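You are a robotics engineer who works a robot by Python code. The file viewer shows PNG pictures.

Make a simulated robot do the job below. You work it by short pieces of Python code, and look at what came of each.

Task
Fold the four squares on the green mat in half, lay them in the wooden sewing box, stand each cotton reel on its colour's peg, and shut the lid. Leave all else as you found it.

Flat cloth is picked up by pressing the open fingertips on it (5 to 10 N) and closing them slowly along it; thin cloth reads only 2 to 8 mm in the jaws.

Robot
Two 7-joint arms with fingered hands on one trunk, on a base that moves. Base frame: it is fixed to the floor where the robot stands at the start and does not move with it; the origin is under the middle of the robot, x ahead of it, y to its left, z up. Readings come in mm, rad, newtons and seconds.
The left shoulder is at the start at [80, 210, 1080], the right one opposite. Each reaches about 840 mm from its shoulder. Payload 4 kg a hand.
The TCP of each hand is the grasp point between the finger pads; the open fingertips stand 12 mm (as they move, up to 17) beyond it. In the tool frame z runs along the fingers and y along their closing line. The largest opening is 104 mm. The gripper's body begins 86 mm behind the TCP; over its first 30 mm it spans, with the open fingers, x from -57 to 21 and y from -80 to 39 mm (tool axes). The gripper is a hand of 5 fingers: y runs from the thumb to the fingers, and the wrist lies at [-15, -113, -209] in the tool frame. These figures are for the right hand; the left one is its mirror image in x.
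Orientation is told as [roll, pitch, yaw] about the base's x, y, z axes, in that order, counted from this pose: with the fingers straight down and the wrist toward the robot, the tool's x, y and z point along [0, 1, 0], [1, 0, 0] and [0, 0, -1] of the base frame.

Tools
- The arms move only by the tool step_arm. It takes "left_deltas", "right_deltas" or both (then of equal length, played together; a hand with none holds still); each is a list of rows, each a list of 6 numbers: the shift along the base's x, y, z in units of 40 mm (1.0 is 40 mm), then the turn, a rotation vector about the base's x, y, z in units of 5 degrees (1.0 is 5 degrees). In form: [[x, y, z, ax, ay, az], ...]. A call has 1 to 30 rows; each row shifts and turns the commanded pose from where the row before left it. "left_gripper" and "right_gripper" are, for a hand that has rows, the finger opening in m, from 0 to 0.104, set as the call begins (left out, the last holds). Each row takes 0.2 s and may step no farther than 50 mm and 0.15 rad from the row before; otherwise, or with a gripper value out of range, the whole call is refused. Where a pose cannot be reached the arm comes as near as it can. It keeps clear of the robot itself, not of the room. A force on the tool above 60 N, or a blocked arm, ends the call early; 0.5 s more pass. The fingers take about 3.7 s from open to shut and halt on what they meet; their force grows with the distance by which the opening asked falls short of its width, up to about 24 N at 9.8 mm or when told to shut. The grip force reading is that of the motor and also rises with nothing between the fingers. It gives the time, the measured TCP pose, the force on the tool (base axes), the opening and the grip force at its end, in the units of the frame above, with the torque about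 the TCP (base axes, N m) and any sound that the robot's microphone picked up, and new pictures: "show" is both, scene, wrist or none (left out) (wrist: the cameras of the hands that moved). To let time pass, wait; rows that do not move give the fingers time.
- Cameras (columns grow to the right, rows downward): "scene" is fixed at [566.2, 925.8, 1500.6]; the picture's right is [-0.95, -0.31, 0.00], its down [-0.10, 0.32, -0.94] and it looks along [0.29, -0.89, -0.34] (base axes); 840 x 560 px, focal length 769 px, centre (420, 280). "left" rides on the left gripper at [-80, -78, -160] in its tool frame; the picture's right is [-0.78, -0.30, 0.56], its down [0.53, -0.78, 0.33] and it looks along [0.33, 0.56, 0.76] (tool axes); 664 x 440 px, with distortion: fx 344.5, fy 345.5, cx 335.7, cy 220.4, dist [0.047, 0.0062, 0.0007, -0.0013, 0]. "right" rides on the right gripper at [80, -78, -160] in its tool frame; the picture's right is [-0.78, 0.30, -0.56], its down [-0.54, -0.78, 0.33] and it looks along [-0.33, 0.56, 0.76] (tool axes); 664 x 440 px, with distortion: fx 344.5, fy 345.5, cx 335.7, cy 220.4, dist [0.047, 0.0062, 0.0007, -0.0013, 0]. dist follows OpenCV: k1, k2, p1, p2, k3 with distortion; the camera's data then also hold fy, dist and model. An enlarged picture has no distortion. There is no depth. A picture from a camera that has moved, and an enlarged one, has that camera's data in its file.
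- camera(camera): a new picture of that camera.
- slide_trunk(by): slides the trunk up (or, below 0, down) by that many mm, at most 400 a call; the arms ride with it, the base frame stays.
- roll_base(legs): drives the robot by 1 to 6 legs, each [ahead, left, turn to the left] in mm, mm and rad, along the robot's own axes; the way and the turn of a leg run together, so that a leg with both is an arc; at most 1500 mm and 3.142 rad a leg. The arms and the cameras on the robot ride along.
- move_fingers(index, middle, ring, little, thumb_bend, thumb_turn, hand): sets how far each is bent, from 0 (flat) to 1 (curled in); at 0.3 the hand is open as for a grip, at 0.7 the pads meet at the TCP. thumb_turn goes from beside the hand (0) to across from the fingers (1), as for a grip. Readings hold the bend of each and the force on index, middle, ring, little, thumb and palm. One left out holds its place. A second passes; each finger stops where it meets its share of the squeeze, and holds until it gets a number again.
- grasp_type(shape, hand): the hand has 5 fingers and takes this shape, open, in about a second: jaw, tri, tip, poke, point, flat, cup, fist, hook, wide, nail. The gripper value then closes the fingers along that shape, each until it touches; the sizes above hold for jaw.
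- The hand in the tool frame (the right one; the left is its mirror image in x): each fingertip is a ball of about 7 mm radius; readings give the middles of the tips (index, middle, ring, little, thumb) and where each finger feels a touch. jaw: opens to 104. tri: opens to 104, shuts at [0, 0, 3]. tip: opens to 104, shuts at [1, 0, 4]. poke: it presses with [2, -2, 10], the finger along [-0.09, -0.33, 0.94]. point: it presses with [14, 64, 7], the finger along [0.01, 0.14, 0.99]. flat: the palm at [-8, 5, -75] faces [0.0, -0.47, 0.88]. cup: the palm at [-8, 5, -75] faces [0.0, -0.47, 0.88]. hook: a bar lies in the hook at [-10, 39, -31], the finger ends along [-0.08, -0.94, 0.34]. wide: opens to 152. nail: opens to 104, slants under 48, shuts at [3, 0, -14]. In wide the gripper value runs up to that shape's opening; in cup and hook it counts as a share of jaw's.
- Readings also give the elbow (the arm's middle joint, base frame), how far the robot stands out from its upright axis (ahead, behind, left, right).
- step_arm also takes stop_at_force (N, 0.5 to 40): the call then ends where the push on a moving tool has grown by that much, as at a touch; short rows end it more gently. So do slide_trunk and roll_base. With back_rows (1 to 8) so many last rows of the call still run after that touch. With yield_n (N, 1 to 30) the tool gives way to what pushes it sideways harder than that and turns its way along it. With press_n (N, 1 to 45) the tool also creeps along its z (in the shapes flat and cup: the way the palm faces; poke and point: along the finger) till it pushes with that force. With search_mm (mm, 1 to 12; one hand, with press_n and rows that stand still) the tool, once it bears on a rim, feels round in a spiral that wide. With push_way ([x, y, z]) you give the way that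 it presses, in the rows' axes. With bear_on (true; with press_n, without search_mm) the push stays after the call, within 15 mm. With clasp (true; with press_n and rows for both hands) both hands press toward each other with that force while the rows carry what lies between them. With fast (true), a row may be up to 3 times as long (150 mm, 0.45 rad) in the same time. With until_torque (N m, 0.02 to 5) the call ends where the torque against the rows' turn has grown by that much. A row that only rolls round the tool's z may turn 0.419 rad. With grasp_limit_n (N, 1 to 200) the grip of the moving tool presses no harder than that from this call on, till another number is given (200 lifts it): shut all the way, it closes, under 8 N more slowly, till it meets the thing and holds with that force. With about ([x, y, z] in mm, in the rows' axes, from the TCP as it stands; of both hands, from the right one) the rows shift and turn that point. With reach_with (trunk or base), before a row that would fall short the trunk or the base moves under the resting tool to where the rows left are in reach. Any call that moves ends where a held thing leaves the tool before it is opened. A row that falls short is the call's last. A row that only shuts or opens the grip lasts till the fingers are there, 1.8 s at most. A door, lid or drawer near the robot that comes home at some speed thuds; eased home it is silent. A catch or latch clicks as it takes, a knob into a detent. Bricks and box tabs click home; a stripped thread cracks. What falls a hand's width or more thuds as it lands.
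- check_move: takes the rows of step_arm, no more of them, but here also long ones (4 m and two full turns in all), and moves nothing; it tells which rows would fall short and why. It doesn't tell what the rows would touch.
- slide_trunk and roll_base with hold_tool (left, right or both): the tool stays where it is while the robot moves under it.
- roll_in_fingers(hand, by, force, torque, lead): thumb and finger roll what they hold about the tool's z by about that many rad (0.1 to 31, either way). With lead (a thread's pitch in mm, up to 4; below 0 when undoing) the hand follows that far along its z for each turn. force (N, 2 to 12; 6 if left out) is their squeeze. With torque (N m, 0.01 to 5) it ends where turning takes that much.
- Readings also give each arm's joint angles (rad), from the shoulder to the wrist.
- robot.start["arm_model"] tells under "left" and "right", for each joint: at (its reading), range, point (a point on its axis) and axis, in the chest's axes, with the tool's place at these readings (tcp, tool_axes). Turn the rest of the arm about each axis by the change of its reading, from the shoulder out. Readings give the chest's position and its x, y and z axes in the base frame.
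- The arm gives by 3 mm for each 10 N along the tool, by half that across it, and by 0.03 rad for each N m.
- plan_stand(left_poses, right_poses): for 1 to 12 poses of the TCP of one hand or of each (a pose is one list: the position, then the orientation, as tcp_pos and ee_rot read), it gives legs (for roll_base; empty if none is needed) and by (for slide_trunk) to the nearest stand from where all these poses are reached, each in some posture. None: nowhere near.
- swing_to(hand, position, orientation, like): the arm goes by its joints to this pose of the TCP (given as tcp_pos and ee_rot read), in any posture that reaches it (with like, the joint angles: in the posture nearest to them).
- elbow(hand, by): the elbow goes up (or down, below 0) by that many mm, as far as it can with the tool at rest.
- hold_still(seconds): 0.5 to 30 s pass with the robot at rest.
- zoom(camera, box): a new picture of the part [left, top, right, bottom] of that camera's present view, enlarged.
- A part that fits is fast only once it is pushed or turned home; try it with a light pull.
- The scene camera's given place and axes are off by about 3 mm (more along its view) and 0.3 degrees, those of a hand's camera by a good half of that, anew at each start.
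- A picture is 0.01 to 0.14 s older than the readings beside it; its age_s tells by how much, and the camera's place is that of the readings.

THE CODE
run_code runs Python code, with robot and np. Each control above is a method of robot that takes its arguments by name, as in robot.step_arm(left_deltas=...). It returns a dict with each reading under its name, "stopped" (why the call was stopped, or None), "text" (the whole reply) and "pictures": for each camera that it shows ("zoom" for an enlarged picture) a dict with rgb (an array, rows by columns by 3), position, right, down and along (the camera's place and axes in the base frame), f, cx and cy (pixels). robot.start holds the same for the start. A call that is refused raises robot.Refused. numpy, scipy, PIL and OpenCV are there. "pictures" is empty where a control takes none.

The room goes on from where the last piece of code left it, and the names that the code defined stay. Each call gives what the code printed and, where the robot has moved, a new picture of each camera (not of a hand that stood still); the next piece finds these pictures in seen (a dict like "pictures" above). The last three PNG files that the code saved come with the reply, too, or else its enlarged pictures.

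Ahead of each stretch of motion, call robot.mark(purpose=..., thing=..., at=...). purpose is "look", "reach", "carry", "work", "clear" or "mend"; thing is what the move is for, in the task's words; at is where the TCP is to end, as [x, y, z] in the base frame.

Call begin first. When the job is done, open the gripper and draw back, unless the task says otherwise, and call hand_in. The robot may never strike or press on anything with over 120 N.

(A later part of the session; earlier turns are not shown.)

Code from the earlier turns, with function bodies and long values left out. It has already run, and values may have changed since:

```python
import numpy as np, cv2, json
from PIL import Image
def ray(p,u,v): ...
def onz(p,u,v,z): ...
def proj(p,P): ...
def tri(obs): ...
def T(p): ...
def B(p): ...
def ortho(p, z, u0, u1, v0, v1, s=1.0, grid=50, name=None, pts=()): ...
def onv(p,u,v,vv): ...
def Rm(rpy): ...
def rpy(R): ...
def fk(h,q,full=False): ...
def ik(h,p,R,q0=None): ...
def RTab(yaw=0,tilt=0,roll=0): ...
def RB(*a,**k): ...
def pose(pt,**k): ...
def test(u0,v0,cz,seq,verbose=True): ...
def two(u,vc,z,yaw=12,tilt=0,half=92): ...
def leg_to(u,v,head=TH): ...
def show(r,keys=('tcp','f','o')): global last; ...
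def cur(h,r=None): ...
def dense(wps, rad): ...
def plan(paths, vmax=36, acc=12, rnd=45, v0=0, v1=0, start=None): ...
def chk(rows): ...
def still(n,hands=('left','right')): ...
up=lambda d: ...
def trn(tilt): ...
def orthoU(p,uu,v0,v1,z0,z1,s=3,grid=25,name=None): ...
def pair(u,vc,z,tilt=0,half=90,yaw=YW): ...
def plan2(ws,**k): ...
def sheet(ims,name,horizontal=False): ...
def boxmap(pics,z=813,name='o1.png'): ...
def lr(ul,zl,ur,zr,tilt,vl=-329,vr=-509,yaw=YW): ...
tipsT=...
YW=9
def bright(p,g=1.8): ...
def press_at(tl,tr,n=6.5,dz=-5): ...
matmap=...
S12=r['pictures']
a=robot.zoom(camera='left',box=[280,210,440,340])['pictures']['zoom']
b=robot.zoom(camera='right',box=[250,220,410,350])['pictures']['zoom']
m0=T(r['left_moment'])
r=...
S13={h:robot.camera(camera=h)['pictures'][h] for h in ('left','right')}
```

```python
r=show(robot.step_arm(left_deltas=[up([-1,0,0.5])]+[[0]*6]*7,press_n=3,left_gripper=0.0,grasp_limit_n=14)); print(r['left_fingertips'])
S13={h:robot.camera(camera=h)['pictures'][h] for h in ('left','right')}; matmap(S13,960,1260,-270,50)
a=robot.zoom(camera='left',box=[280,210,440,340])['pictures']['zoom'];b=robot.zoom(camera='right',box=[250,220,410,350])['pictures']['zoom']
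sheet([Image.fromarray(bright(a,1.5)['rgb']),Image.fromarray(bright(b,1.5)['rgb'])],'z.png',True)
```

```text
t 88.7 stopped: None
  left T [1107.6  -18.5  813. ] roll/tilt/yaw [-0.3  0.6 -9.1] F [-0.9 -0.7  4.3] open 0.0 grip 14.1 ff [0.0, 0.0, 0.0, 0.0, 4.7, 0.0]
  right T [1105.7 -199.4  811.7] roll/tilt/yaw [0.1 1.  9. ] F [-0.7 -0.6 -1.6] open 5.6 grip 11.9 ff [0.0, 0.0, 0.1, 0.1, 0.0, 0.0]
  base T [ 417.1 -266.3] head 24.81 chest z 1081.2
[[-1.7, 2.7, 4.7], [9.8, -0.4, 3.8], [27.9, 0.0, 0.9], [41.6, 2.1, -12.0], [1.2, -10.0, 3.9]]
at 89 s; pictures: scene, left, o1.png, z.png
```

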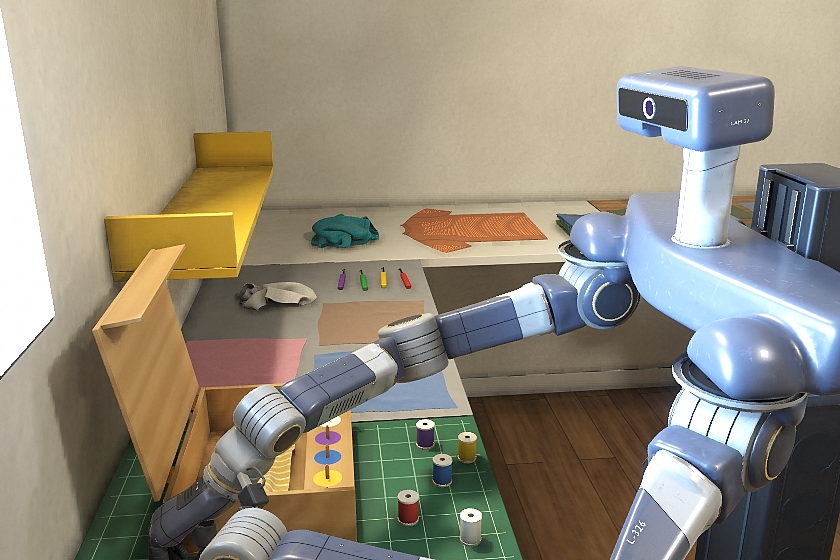

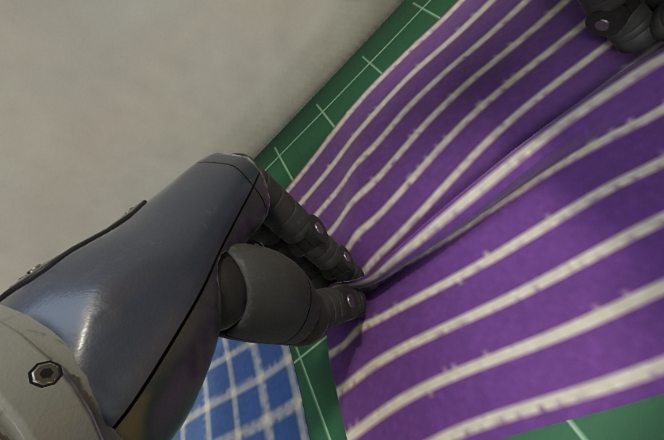

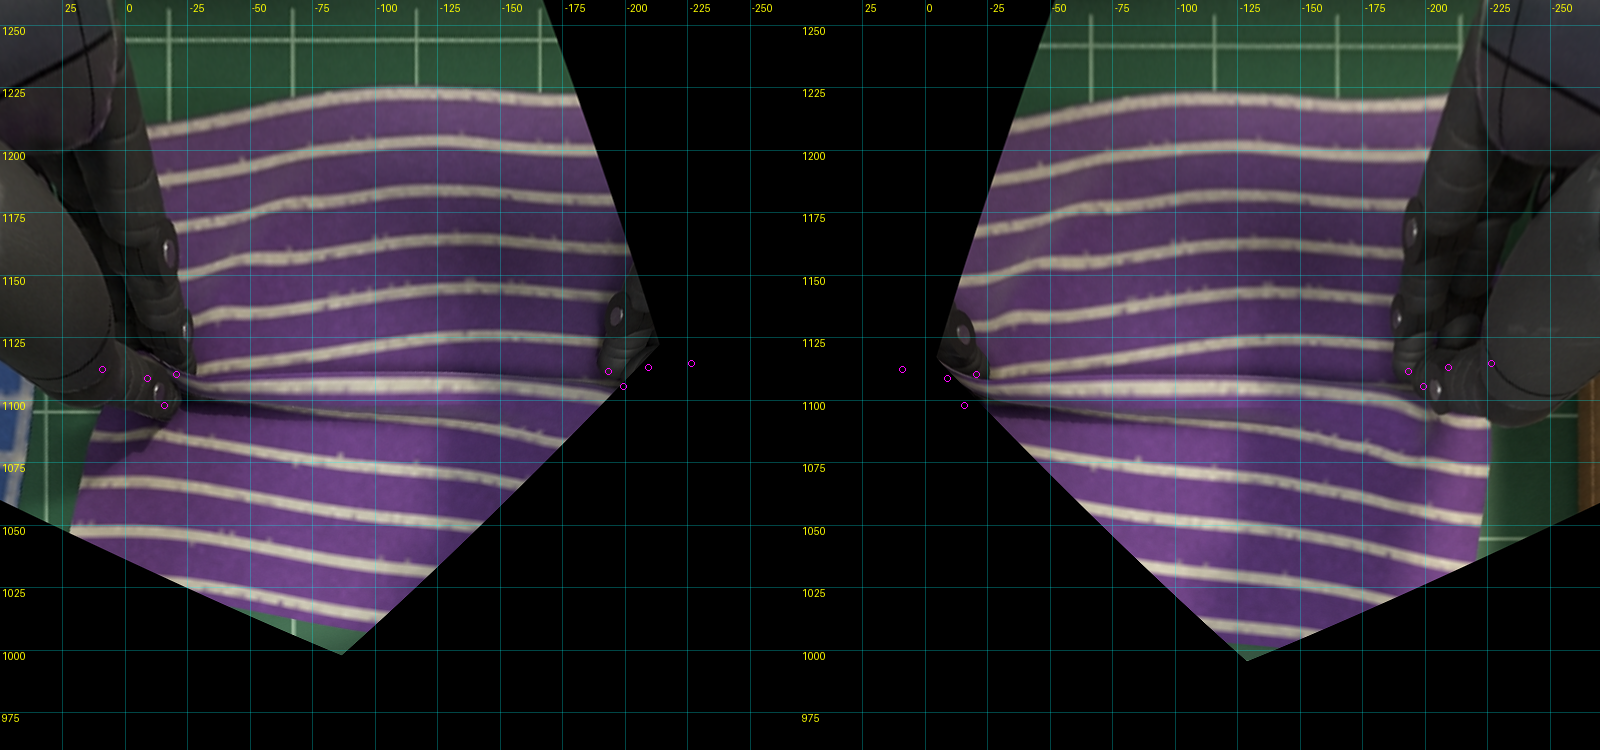

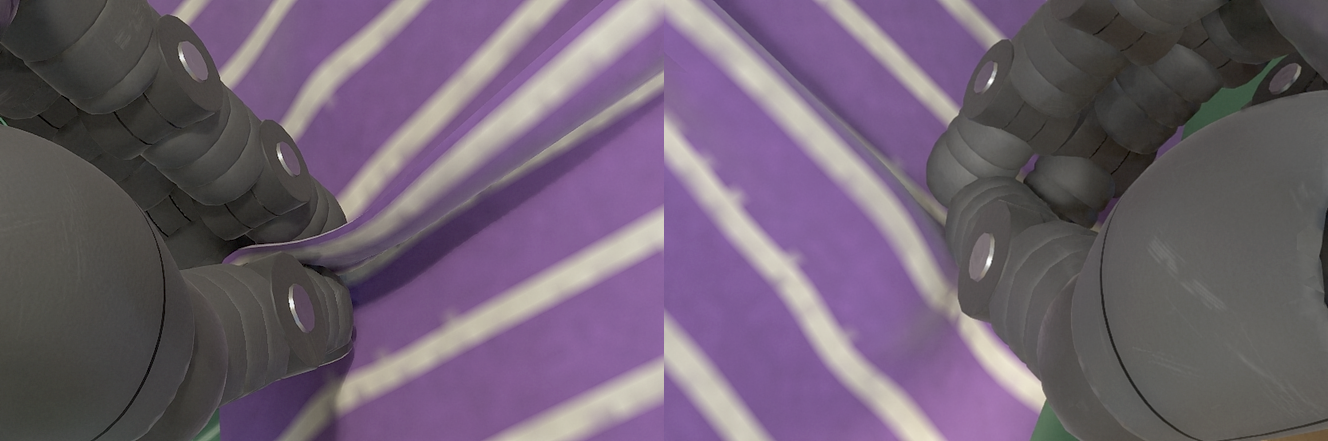

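```python
r=show(robot.step_arm(left_deltas=[up([0,0,0])[:3]+trn(4)]+[[0]*6]*9,press_n=3.5,left_gripper=0.05)); print(r['left_fingertips'],tipsT('left'))
S13={h:robot.camera(camera=h)['pictures'][h] for h in ('left','right')}; matmap(S13,960,1260,-270,50)
```

```text
t 89.8 stopped: stopped in row 3 (right hand): the held thing left the tool; the commanded pose is now the measured one
  left T [1108.4  -18.5  813.8] roll/tilt/yaw [ 0.4  4.6 -9.2] F [ 2.8 -0.6  2. ] open 58.0 grip 0.0 ff [0.0, 0.0, 0.0, 0.0, 1.0, 0.0]
  right T [1106.3 -199.3  812.5] roll/tilt/yaw [0.1 1.1 8.9] F [0.1 0.2 0.9] open 0.0 grip 0.1 ff [0.0, 0.0, 0.1, 0.1, 0.0, 0.0]
  base T [ 417.1 -266.3] head 24.81 chest z 1081.2
[[-5.5, 32.9, 3.9], [10.9, 30.7, 2.9], [26.5, 33.4, -0.2], [41.7, 33.7, -12.3], [0.0, -38.8, 2.4]] [[1140.22  -29.14  812.5 ]
 [1140.58  -12.59  813.44]
 [1145.47    2.4   816.85]
 [1147.21   17.43  829.04]
 [1070.42  -12.31  808.31]]
at 90 s; pictures: scene, right, left, o1.png
```

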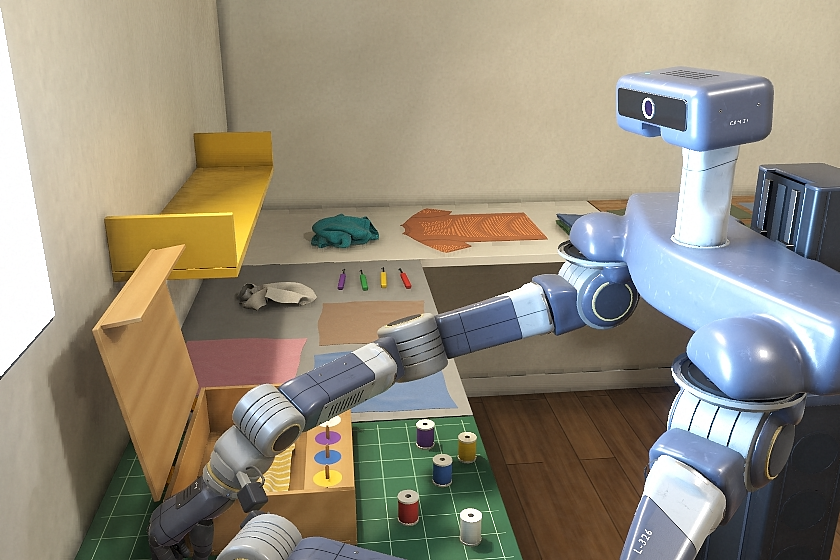

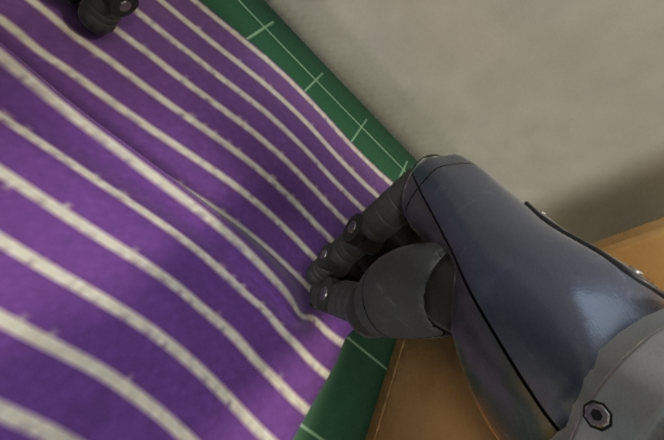

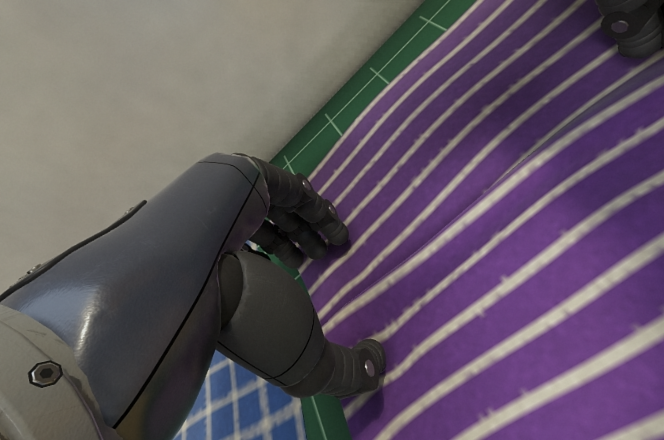

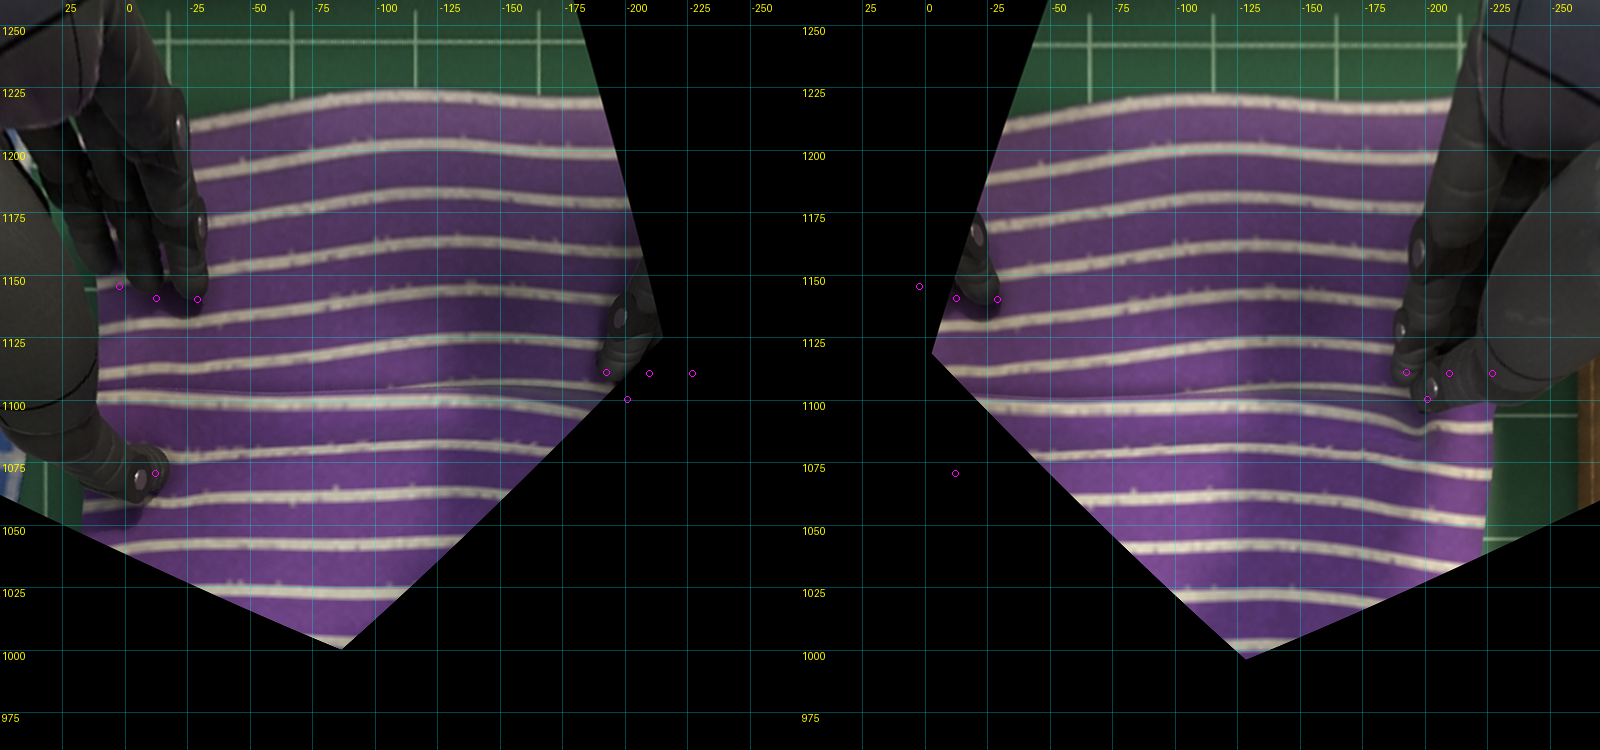

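```python
gl,gr=np.array([1115.5,-17.]),np.array([1122,-198.])
RL3,RR3=RTab(yaw=-YW,tilt=3),RTab(yaw=YW,tilt=3)
pl,Rl=cur('left'); pr,Rr=cur('right')
rows=plan({'left':[(pl+[0,0,20],Rl),([*gl,832],RL3),([*gl,822],RL3)],'right':[(pr+[0,0,22],Rr),([*gr,834],RR3),([*gr,824],RR3)]},vmax=10,acc=8,rnd=[6,5])
c=chk(rows)
r=show(robot.step_arm(**rows,left_gripper=0.048,right_gripper=0.074))
print(r['left_opening'],r['right_opening'])
```

```text
check: 6 rows: every row is in reach
left fingertips at the last pose, as now bent (base frame): [[1055.0, 447.0, 818.0], [1051.0, 463.0, 819.0], [1047.0, 479.0, 822.0], [1044.0, 493.0, 835.0], [985.0, 434.0, 816.0]]
right fingertips at the last pose, as now bent (base frame): [[1104.0, 289.0, 818.0], [1111.0, 273.0, 818.0], [1119.0, 258.0, 823.0], [1129.0, 246.0, 835.0], [1100.0, 278.0, 818.0]]
t 91.8 stopped: None
  left T [1114.8  -16.7  820.4] roll/tilt/yaw [ 0.1  2.9 -9.1] F [ 0.9 -0.1 -1.6] open 46.8 grip 0.0 ff [0.0, 0.0, 0.0, 0.0, 0.1, 0.0]
  right T [1122.2 -197.7  823. ] roll/tilt/yaw [-0.3  2.9  9. ] F [-2.1  1.   0.2] open 73.4 grip 0.0 ff [0.0, 0.0, 0.1, 0.0, 0.0, 0.0]
  base T [ 417.  -266.3] head 24.81 chest z 1081.1
46.8 73.4
at 92 s; pictures: scene, right, left
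```

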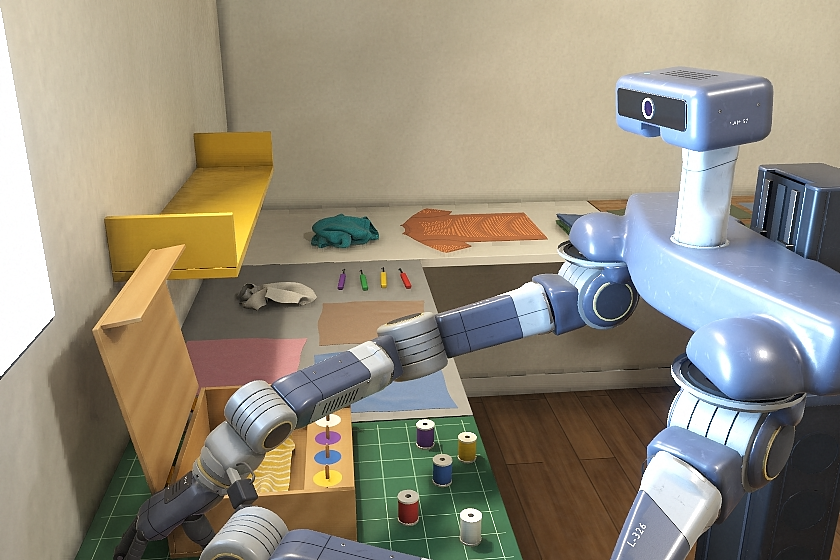

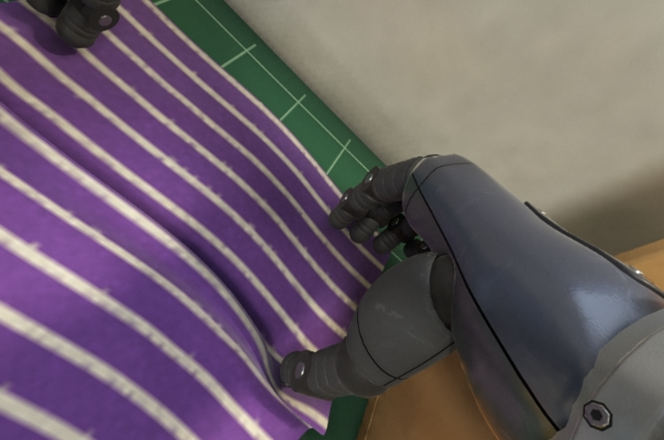

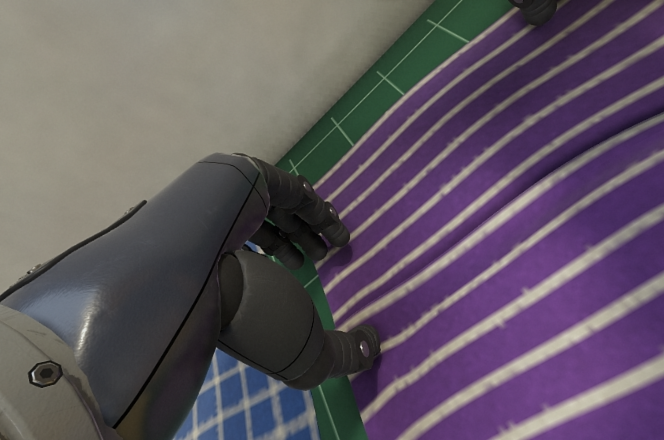

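```python
S14=dict(seen); matmap(S14,960,1260,-270,50); print(tipsT('left'),tipsT('right'))
```

```text
[[1144.62  -27.49  817.97]
 [1147.71  -11.27  818.33]
 [1151.24    4.56  822.62]
 [1153.27   19.6   835.95]
 [1083.99  -11.58  816.1 ]] [[1164.95 -184.98  821.22]
 [1167.48 -201.69  821.5 ]
 [1171.97 -218.07  825.79]
 [1172.22 -232.55  837.97]
 [1077.01 -203.95  817.37]]
at 92 s; pictures: o1.png
```

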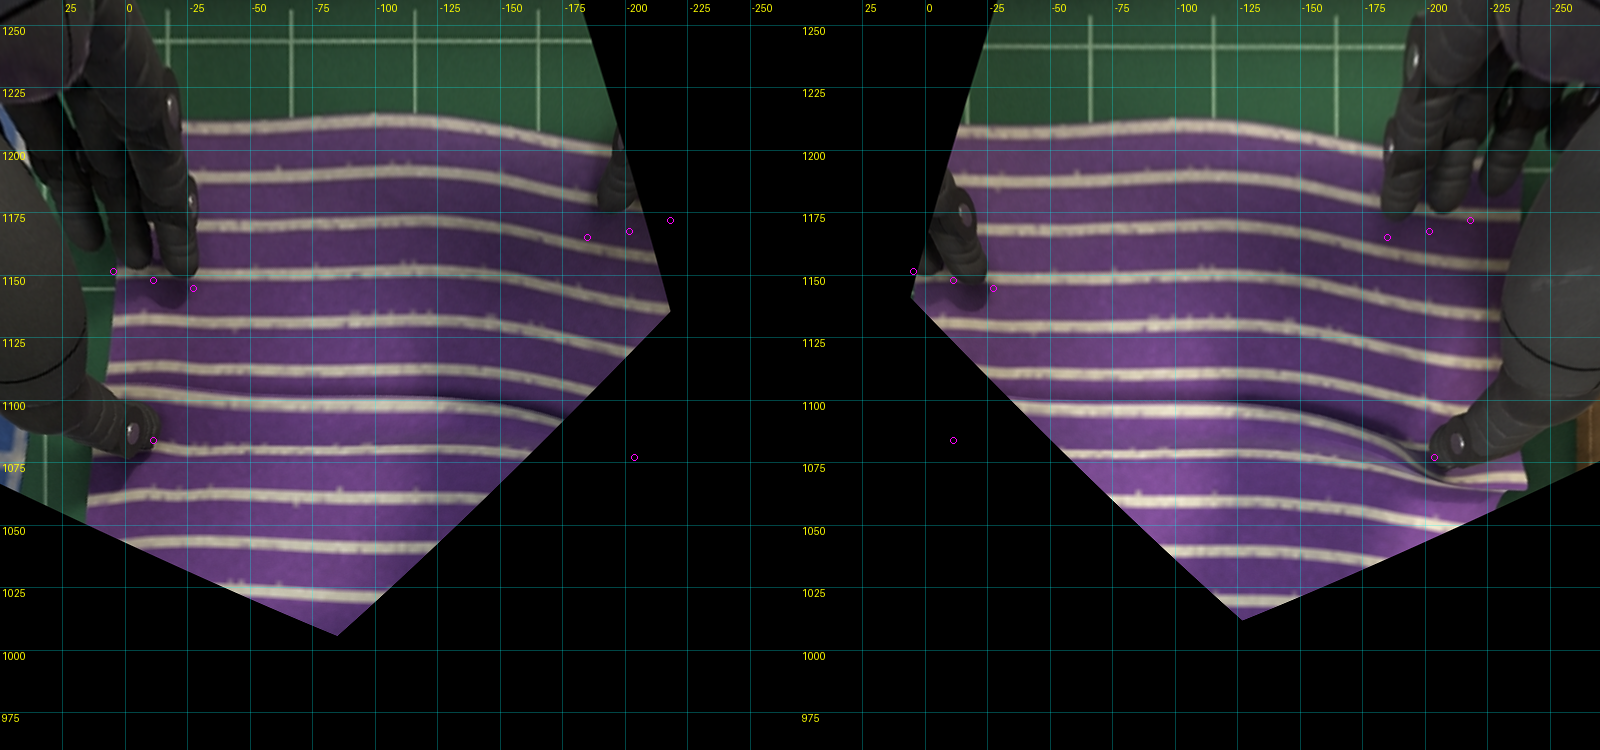

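```python
r=show(robot.step_arm(left_deltas=[up([0.5,0,-3])]+[[0]*6]*4,right_deltas=[up([8,0,3]),up([7,0,-2]),up([0,0,-4])]+[[0]*6]*2,press_n=3.5))
print(tipsT('left')[4],tipsT('right')[4])
r=show(robot.step_arm(left_deltas=[[0]*6]*8,press_n=3.5,left_gripper=0.0,grasp_limit_n=14)); print(r['left_fingertips'])
S13={h:robot.camera(camera=h)['pictures'][h] for h in ('left','right')}; matmap(S13,960,1260,-270,50)
```

```text
t 93.2 stopped: None
  left T [1115.9  -16.4  813.4] roll/tilt/yaw [ 0.1  2.9 -9.1] F [ 0.5 -0.2  4.1] open 47.0 grip 0.0 ff [0.0, 0.0, 0.0, 0.0, 0.0, 0.1]
  right T [1137.2 -197.6  813.7] roll/tilt/yaw [-0.2  2.8  9. ] F [-0.2  1.6  1.6] open 73.4 grip 0.0 ff [0.0, 0.0, 0.0, 0.0, 0.1, 0.0]
  base T [ 417.  -266.3] head 24.81 chest z 1081.3
[1085.14  -11.22  809.1 ] [1091.99 -203.8   808.16]
t 98.0 stopped: None
  left T [1115.5  -17.3  811.6] roll/tilt/yaw [ 0.1  3.  -9.1] F [-2.4  0.2  3.6] open 0.0 grip 14.3 ff [0.0, 0.1, 0.1, 0.0, 0.0, 0.1]
  right T [1136.8 -197.6  813.8] roll/tilt/yaw [-0.2  2.7  9. ] F [-0.4  1.1  1.8] open 74.5 grip 0.2 ff [0.1, 0.1, 0.0, 0.0, 0.1, 0.0]
  base T [ 417.  -266.3] head 24.81 chest z 1081.2
[[-4.9, -2.5, 2.1], [10.6, -4.1, 2.0], [27.2, -1.1, 0.3], [42.7, 1.1, -11.7], [0.9, -8.9, 0.7]]
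at 98 s; pictures: scene, right, left, o1.png
```

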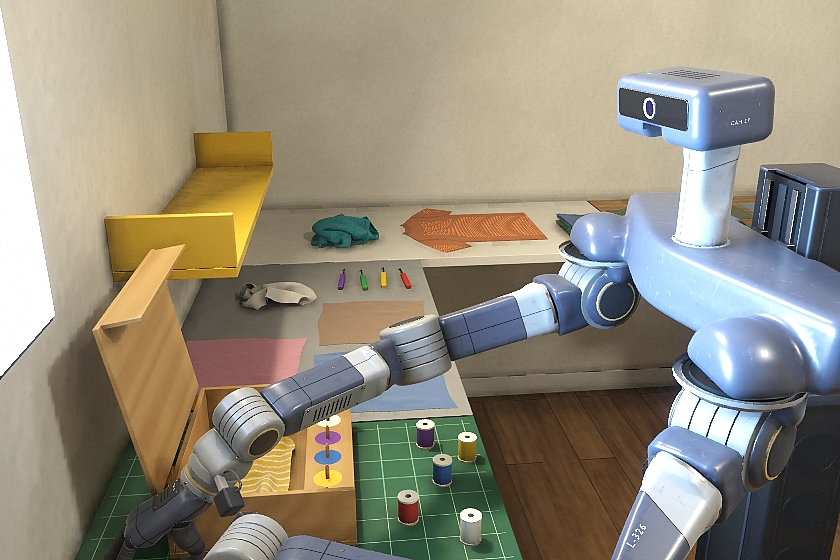

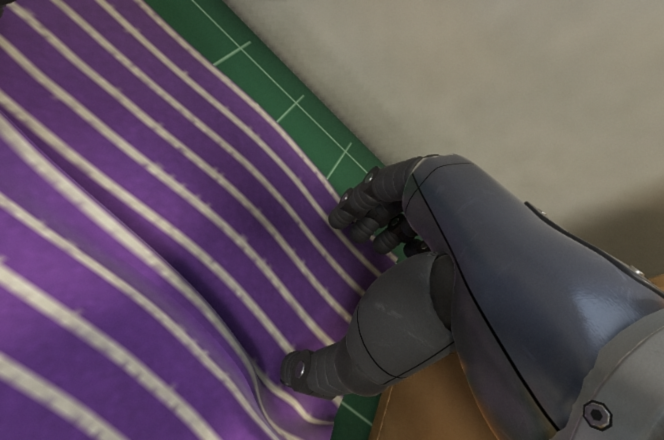

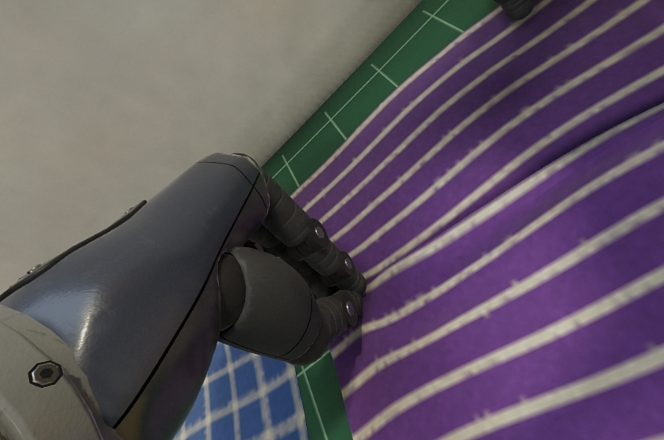

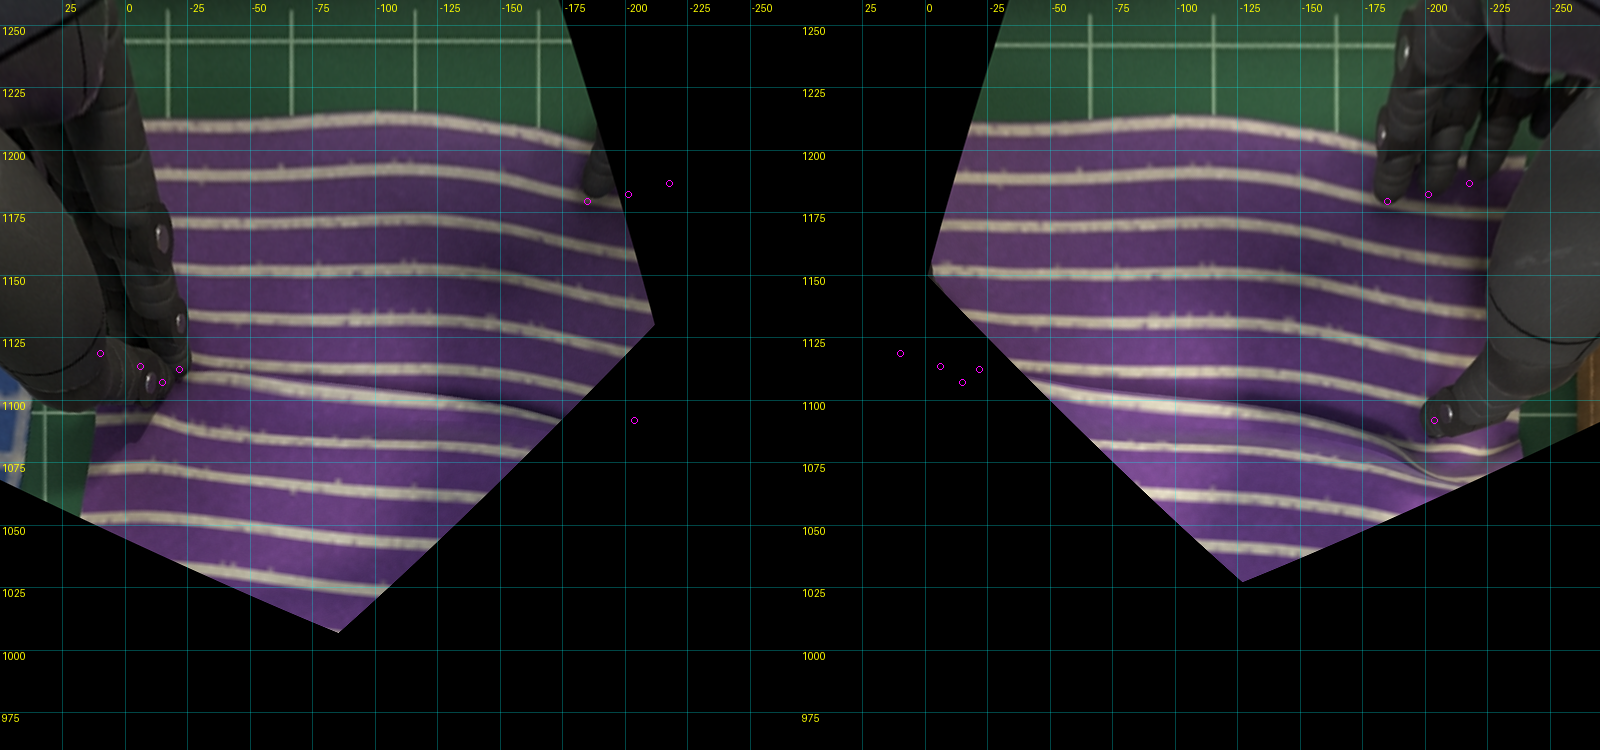

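```python
print(r['text'])
a=robot.zoom(camera='left',box=[300,240,420,340])['pictures']['zoom'];b=robot.zoom(camera='right',box=[200,300,380,440])['pictures']['zoom']
sheet([Image.fromarray(bright(a,1.7)['rgb']),Image.fromarray(bright(b,1.5)['rgb'])],'z.png',True)
```

```text
t: 98.0
left_tcp_pos: [1023.8, 443.3, 811.6]
left_ee_rot: [0.002, -0.052, 0.265]
left_force: [-2.3, -0.8, 3.6]
left_mean force: [-2.22, -0.58, 3.39]
left_moment: [-0.28, 0.25, 0.0]
left_opening: 0.0
left_grip_force: 14.3
left_shape: jaw
left_bend: [0.72, 0.73, 0.72, 0.72, 0.65, 1.0]
left_finger forces: [0.0, 0.1, 0.1, 0.0, 0.0, 0.1]
left_fingertips: [[-4.9, -2.5, 2.1], [10.6, -4.1, 2.0], [27.2, -1.1, 0.3], [42.7, 1.1, -11.7], [0.9, -8.9, 0.7]]
left_joint angles: [0.613, 1.232, -1.213, 1.019, 0.972, -0.988, 0.183]
left_elbow: [601.0, 407.0, 975.0]
right_tcp_pos: [1117.4, 287.7, 813.8]
right_ee_rot: [-0.003, -0.047, 0.581]
right_force: [-0.8, 0.9, 1.8]
right_mean force: [-0.98, 0.72, 1.56]
right_moment: [-0.08, 0.02, -0.17]
right_opening: 74.5
right_grip_force: 0.2
right_shape: jaw
right_bend: [0.42, 0.41, 0.42, 0.43, 0.41, 0.99]
right_finger forces: [0.1, 0.1, 0.0, 0.0, 0.1, 0.0]
right_fingertips: [[5.9, 44.1, 4.0], [-11.0, 44.0, 3.8], [-27.9, 46.1, -0.3], [-42.3, 44.7, -12.5], [0.9, -45.8, 3.3]]
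right_joint angles: [-0.204, 1.367, -1.192, 0.49, 0.752, -0.972, 0.63]
right_elbow: [897.0, -68.0, 1013.0]
left joints allow a turn about the tool's z of: [0.873, -1.571]
trunk travel left (down, up): [-456.0, 384.0]
robot x, y, heading: [489.6, -71.1, 0.433]
stands out: [790.0, 270.0, 460.0, 280.0]
chest position: [492.7, -66.9, 1081.2]
chest axes: [[0.9086, 0.4177, -0.0023], [-0.4177, 0.9086, -0.0007], [0.0018, 0.0016, 1.0]]
at 98 s; pictures: z.png
```

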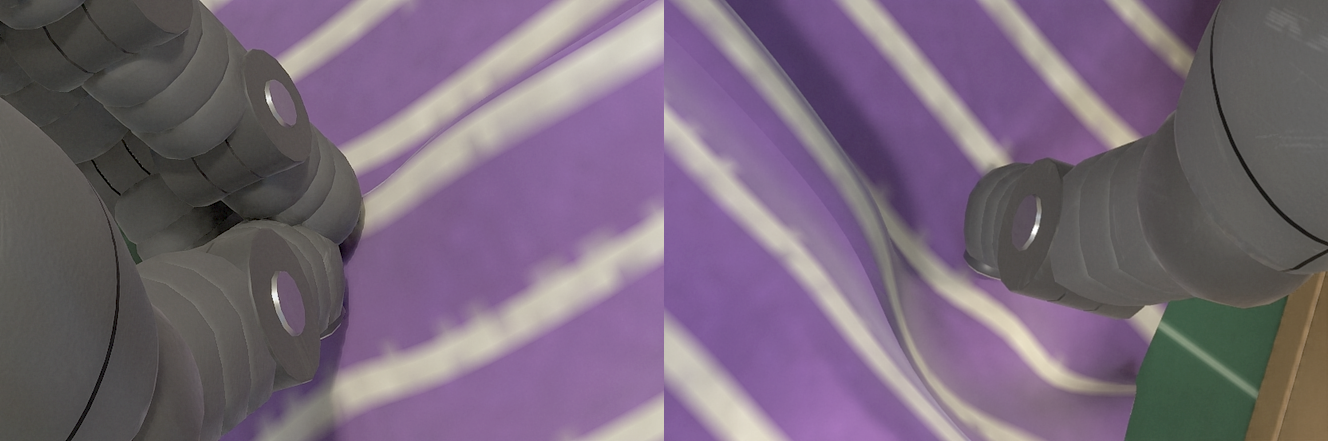

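```python
r=show(robot.step_arm(left_deltas=[up([0,0,6]),up([0,0,8]),up([0,0,7])],show='wrist')); print(r['left_fingertips'])
Image.fromarray(r['pictures']['left']['rgb']).save('l.png')
r=show(robot.step_arm(right_deltas=[up([3,0,0])]+[up([4.5,0,0])]*3,press_n=3.5))
S13={h:robot.camera(camera=h)['pictures'][h] for h in ('left','right')}; matmap(S13,960,1260,-270,50)
```

```text
t 99.0 stopped: None
  left T [1115.8  -16.7  831.2] roll/tilt/yaw [ 0.1  3.  -9.1] F [ 0.7 -0.8 -1.1] open 0.0 grip 13.8 ff [0.0, 0.0, 0.0, 0.0, 0.1, 0.0]
  right T [1137.2 -197.6  813.6] roll/tilt/yaw [-0.2  2.6  9. ] F [-0.8  0.9  1.9] open 73.6 grip 0.1 ff [0.0, 0.0, 0.1, 0.1, 0.0, 0.1]
  base T [ 417.1 -266.3] head 24.81 chest z 1081.1
[[-6.3, -1.5, 3.3], [9.7, -2.1, 1.8], [27.3, 1.1, 0.1], [42.8, 3.0, -11.9], [0.4, -9.0, 1.3]]
t 100.3 stopped: None
  left T [1115.5  -16.6  831. ] roll/tilt/yaw [ 0.1  3.  -9.1] F [ 0.7 -0.8 -1.1] open 0.0 grip 7.6 ff [0.0, 0.1, 0.1, 0.0, 0.1, 0.0]
  right T [1152.4 -197.   813.1] roll/tilt/yaw [0.2 2.5 9. ] F [-3.7  1.1  2.7] open 75.0 grip 0.0 ff [0.1, 0.0, 0.1, 0.1, 0.0, 0.1]
  base T [ 416.9 -266.4] head 24.81 chest z 1081.2
at 100 s; pictures: scene, right, left, l.png, o1.png
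```

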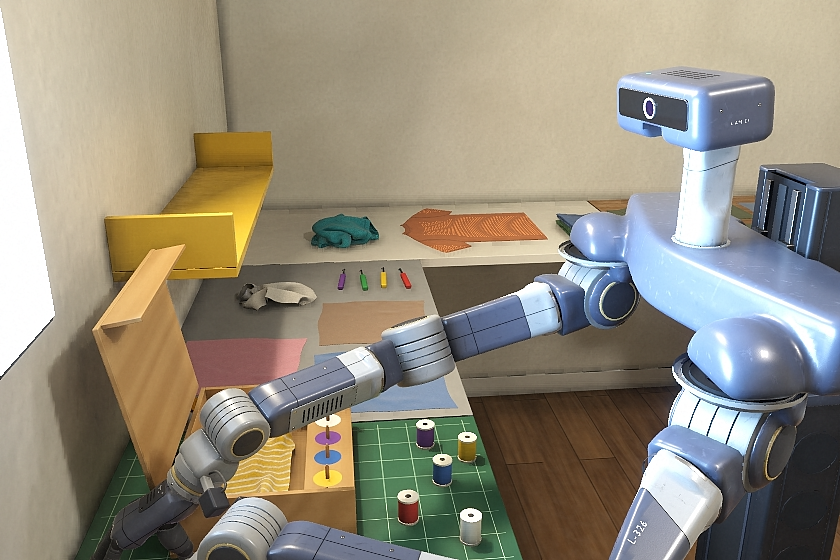

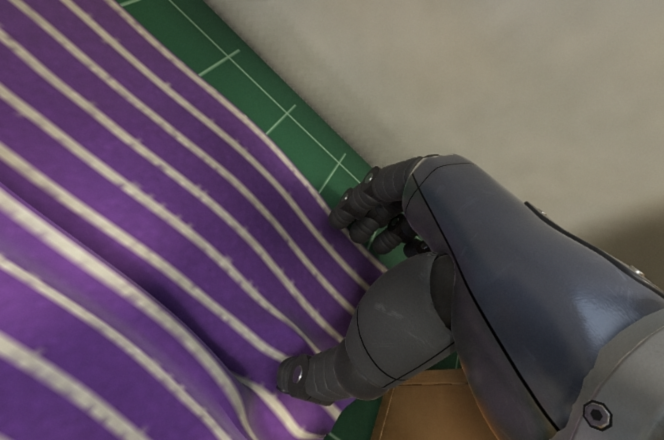

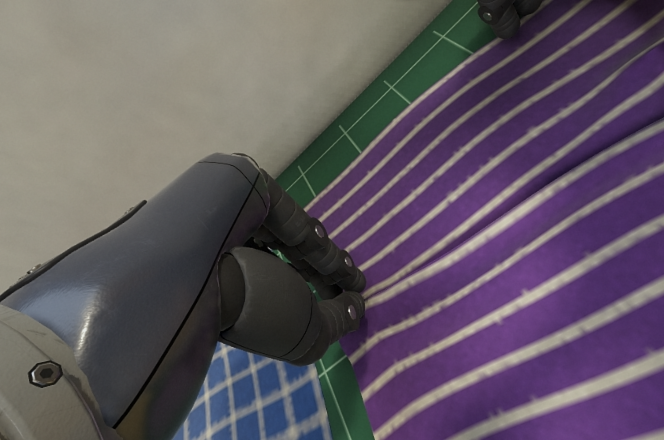

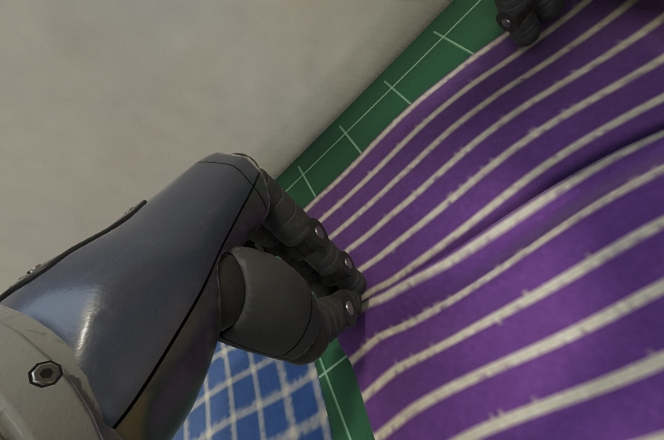

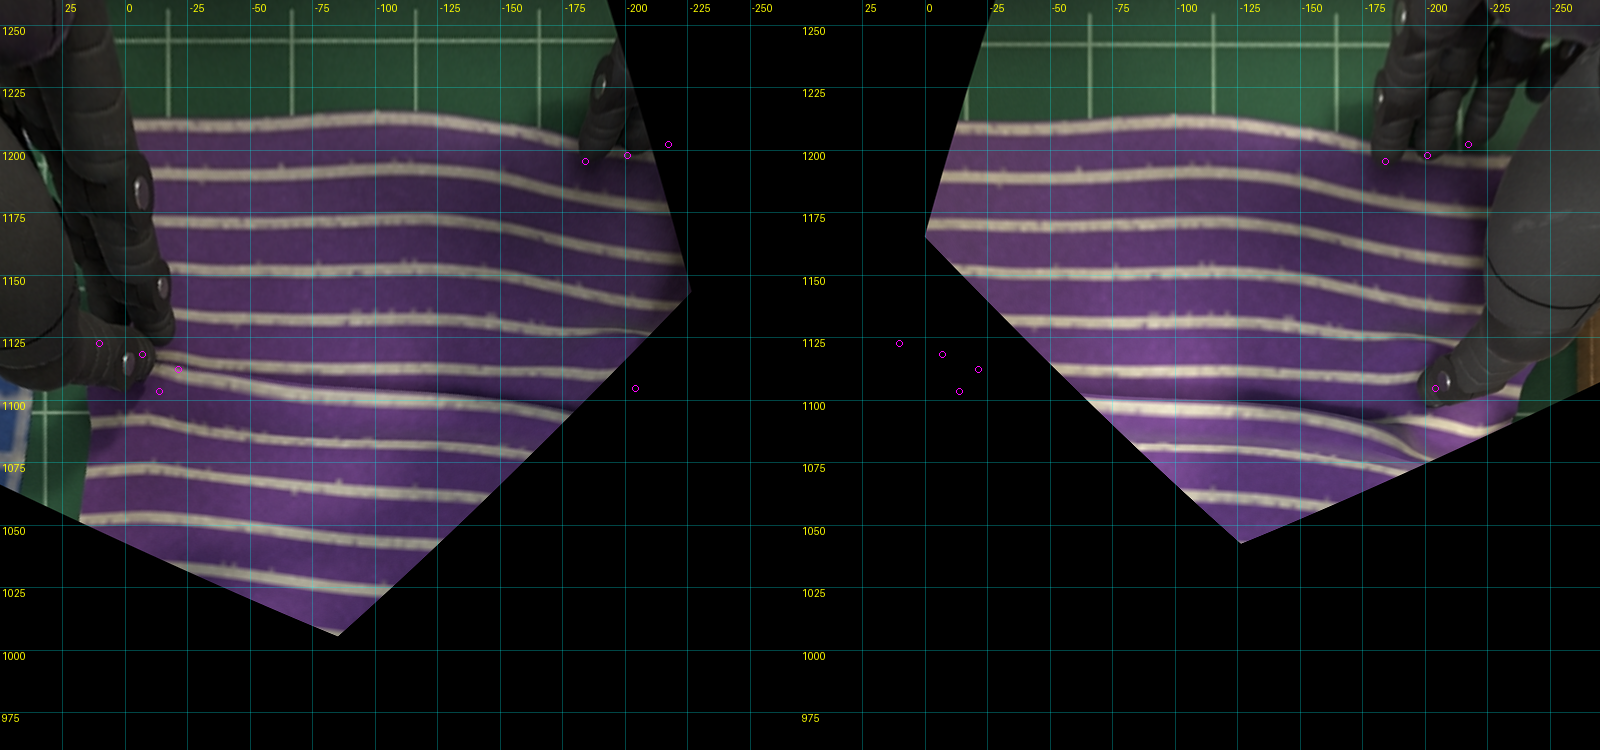

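```python
RL0,RR0=RTab(yaw=-YW,tilt=0.5),RTab(yaw=YW,tilt=0.6)
gl=np.array([1118,-17.])
pl,Rl=cur('left'); pr,Rr=cur('right')
rows=plan({'left':[(pl+[0,0,3],Rl),([*gl,834],RL0),([*gl,821],RL0)],'right':[(pr+[0,0,28],Rr),([1106,-198,841],RR0),([1101,-198,836],RR0)]},vmax=16,acc=8,rnd=[8,4])
r=show(robot.step_arm(**rows,left_gripper=0.052))
m0=T(r['left_moment'])
d=gl-cur('left')[0][:2]
r=show(robot.step_arm(left_deltas=[up([d[0],d[1],-4])]+[[0]*6]*4,press_n=6)); print(r['left_fingertips'],m0,T(r['left_moment']))
S13={h:robot.camera(camera=h)['pictures'][h] for h in ('left','right')}; matmap(S13,960,1260,-270,50)
```

```text
t 102.2 stopped: None
  left T [1118.2  -17.3  820.9] roll/tilt/yaw [-0.2  0.7 -9. ] F [-0.4 -0.6 -0.4] open 50.7 grip 0.0 ff [0.0, 0.0, 0.1, 0.1, 0.1, 0.1]
  right T [1101.9 -198.4  833.3] roll/tilt/yaw [-0.2  1.   8.8] F [-0.5  1.4 -0.6] open 72.8 grip 0.1 ff [0.0, 0.0, 0.0, 0.0, 0.1, 0.1]
  base T [ 417.  -266.3] head 24.81 chest z 1081.1
t 103.4 stopped: None
  left T [1118.5  -17.2  812.2] roll/tilt/yaw [-0.2  0.5 -9. ] F [-0.8 -0.4  6. ] open 52.1 grip 0.1 ff [0.0, 0.0, 0.0, 0.1, 0.5, 0.0]
  right T [1101.6 -198.5  833.9] roll/tilt/yaw [-0.1  1.   8.9] F [-0.2  1.4 -0.3] open 72.8 grip 0.1 ff [0.0, 0.0, 0.0, 0.0, 0.0, 0.0]
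  base T [ 417.  -266.3] head 24.81 chest z 1081.2
[[-6.3, 32.2, 4.0], [10.1, 33.0, 4.5], [28.3, 33.1, 0.2], [42.4, 35.9, -12.0], [0.3, -35.3, 3.3]] [ 0.05 -0.01  0.21] [-0.09  0.35  0.02]
at 103 s; pictures: scene, right, left, o1.png
```

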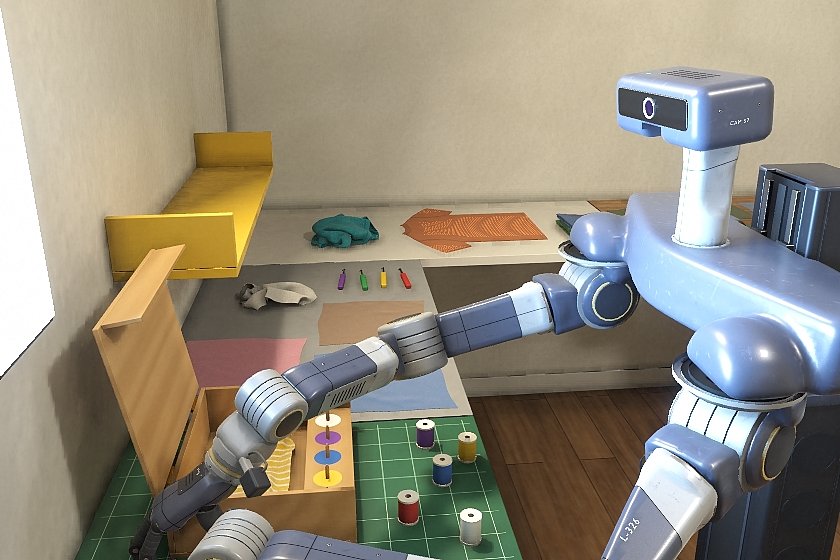

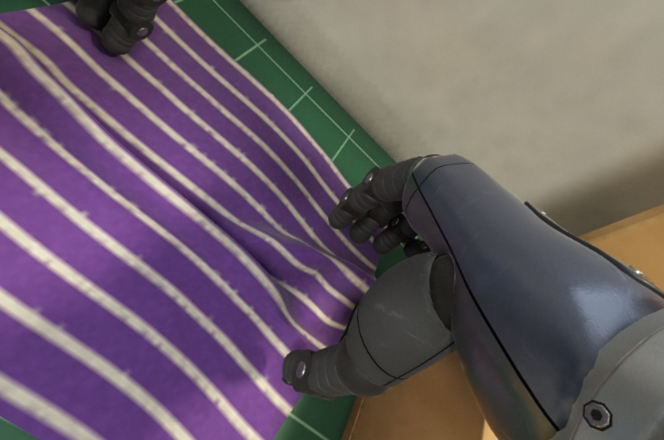

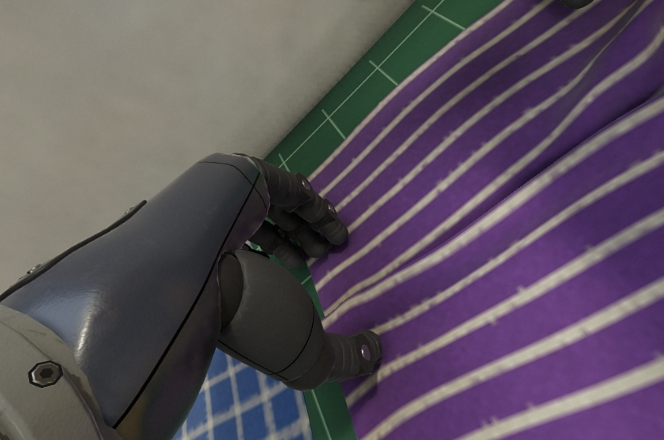

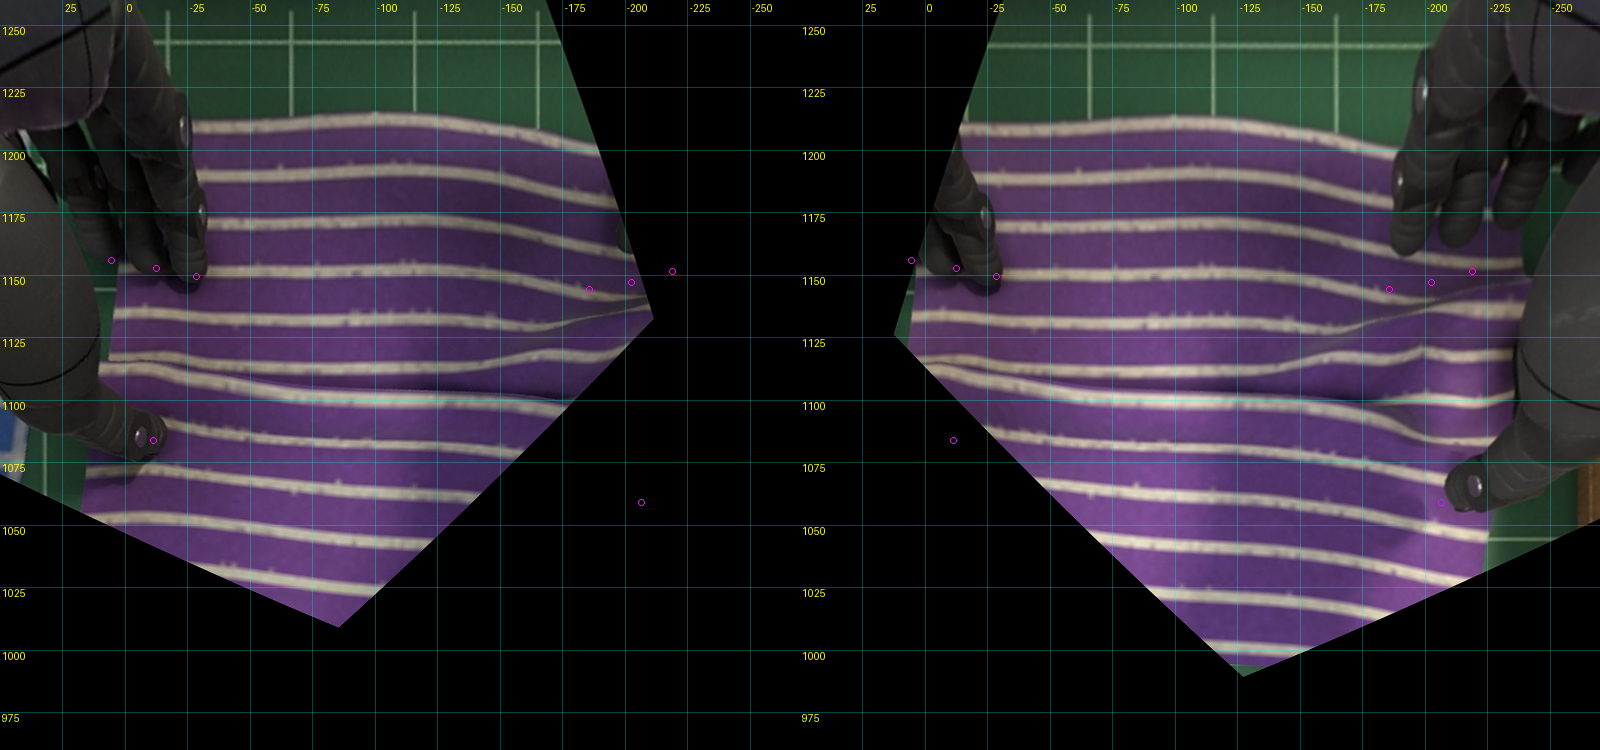

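```python
rows=plan({'right':[([1118,-198,832],RTab(yaw=YW,tilt=-1)),([1121,-198,822],RTab(yaw=YW,tilt=-2))]},vmax=12,acc=8,rnd=5)
r=show(robot.step_arm(**rows))
r=show(robot.step_arm(right_deltas=[up([0,0,-4])]+[[0]*6]*3,press_n=4))
r=show(robot.step_arm(left_deltas=[[0]*6]*6,right_deltas=[up([3,0,0])]+[up([5.5,0,0])]*4+[up([3,0,0])],press_n=5,left_gripper=0.08,show='wrist'))
S13=r['pictures']; matmap(S13,960,1260,-270,50)
```

```text
t 104.7 stopped: None
  left T [1118.4  -16.5  812.1] roll/tilt/yaw [-0.2  0.7 -9.1] F [-0.6  0.3  6.7] open 52.4 grip 0.0 ff [0.0, 0.1, 0.0, 0.0, 0.5, 0.0]
  right T [1120.9 -197.9  822.8] roll/tilt/yaw [ 0.  -2.1  9.4] F [ 0.3  2.5 -0.1] open 72.8 grip 0.2 ff [0.0, 0.1, 0.1, 0.0, 0.0, 0.0]
  base T [ 417.  -266.3] head 24.81 chest z 1081.2
t 105.7 stopped: None
  left T [1118.2  -16.4  812.2] roll/tilt/yaw [-0.2  0.5 -9. ] F [-1.   0.3  6.3] open 52.4 grip 0.0 ff [0.0, 0.0, 0.0, 0.0, 0.3, 0.0]
  right T [1121.3 -198.1  813.5] roll/tilt/yaw [ 0.  -1.9  9.4] F [0.9 2.5 2.3] open 72.5 grip 0.0 ff [0.0, 0.0, 0.0, 0.1, 0.1, 0.0]
  base T [ 417.  -266.3] head 24.81 chest z 1081.2
t 107.4 stopped: None
  left T [1117.7  -17.   811.1] roll/tilt/yaw [-0.2  0.7 -9. ] F [-3.1  0.5  6.7] open 75.9 grip 2.0 ff [0.0, 0.0, 0.1, 0.1, 0.0, 0.0]
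  right T [1148.7 -197.6  813.8] roll/tilt/yaw [-0.2 -1.8  9.4] F [-4.5 -0.9  3.7] open 73.4 grip 0.1 ff [0.0, 0.0, 0.0, 0.0, 0.0, 0.0]
  base T [ 416.9 -266.4] head 24.81 chest z 1081.2
at 108 s; pictures: scene, right, left, o1.png
```

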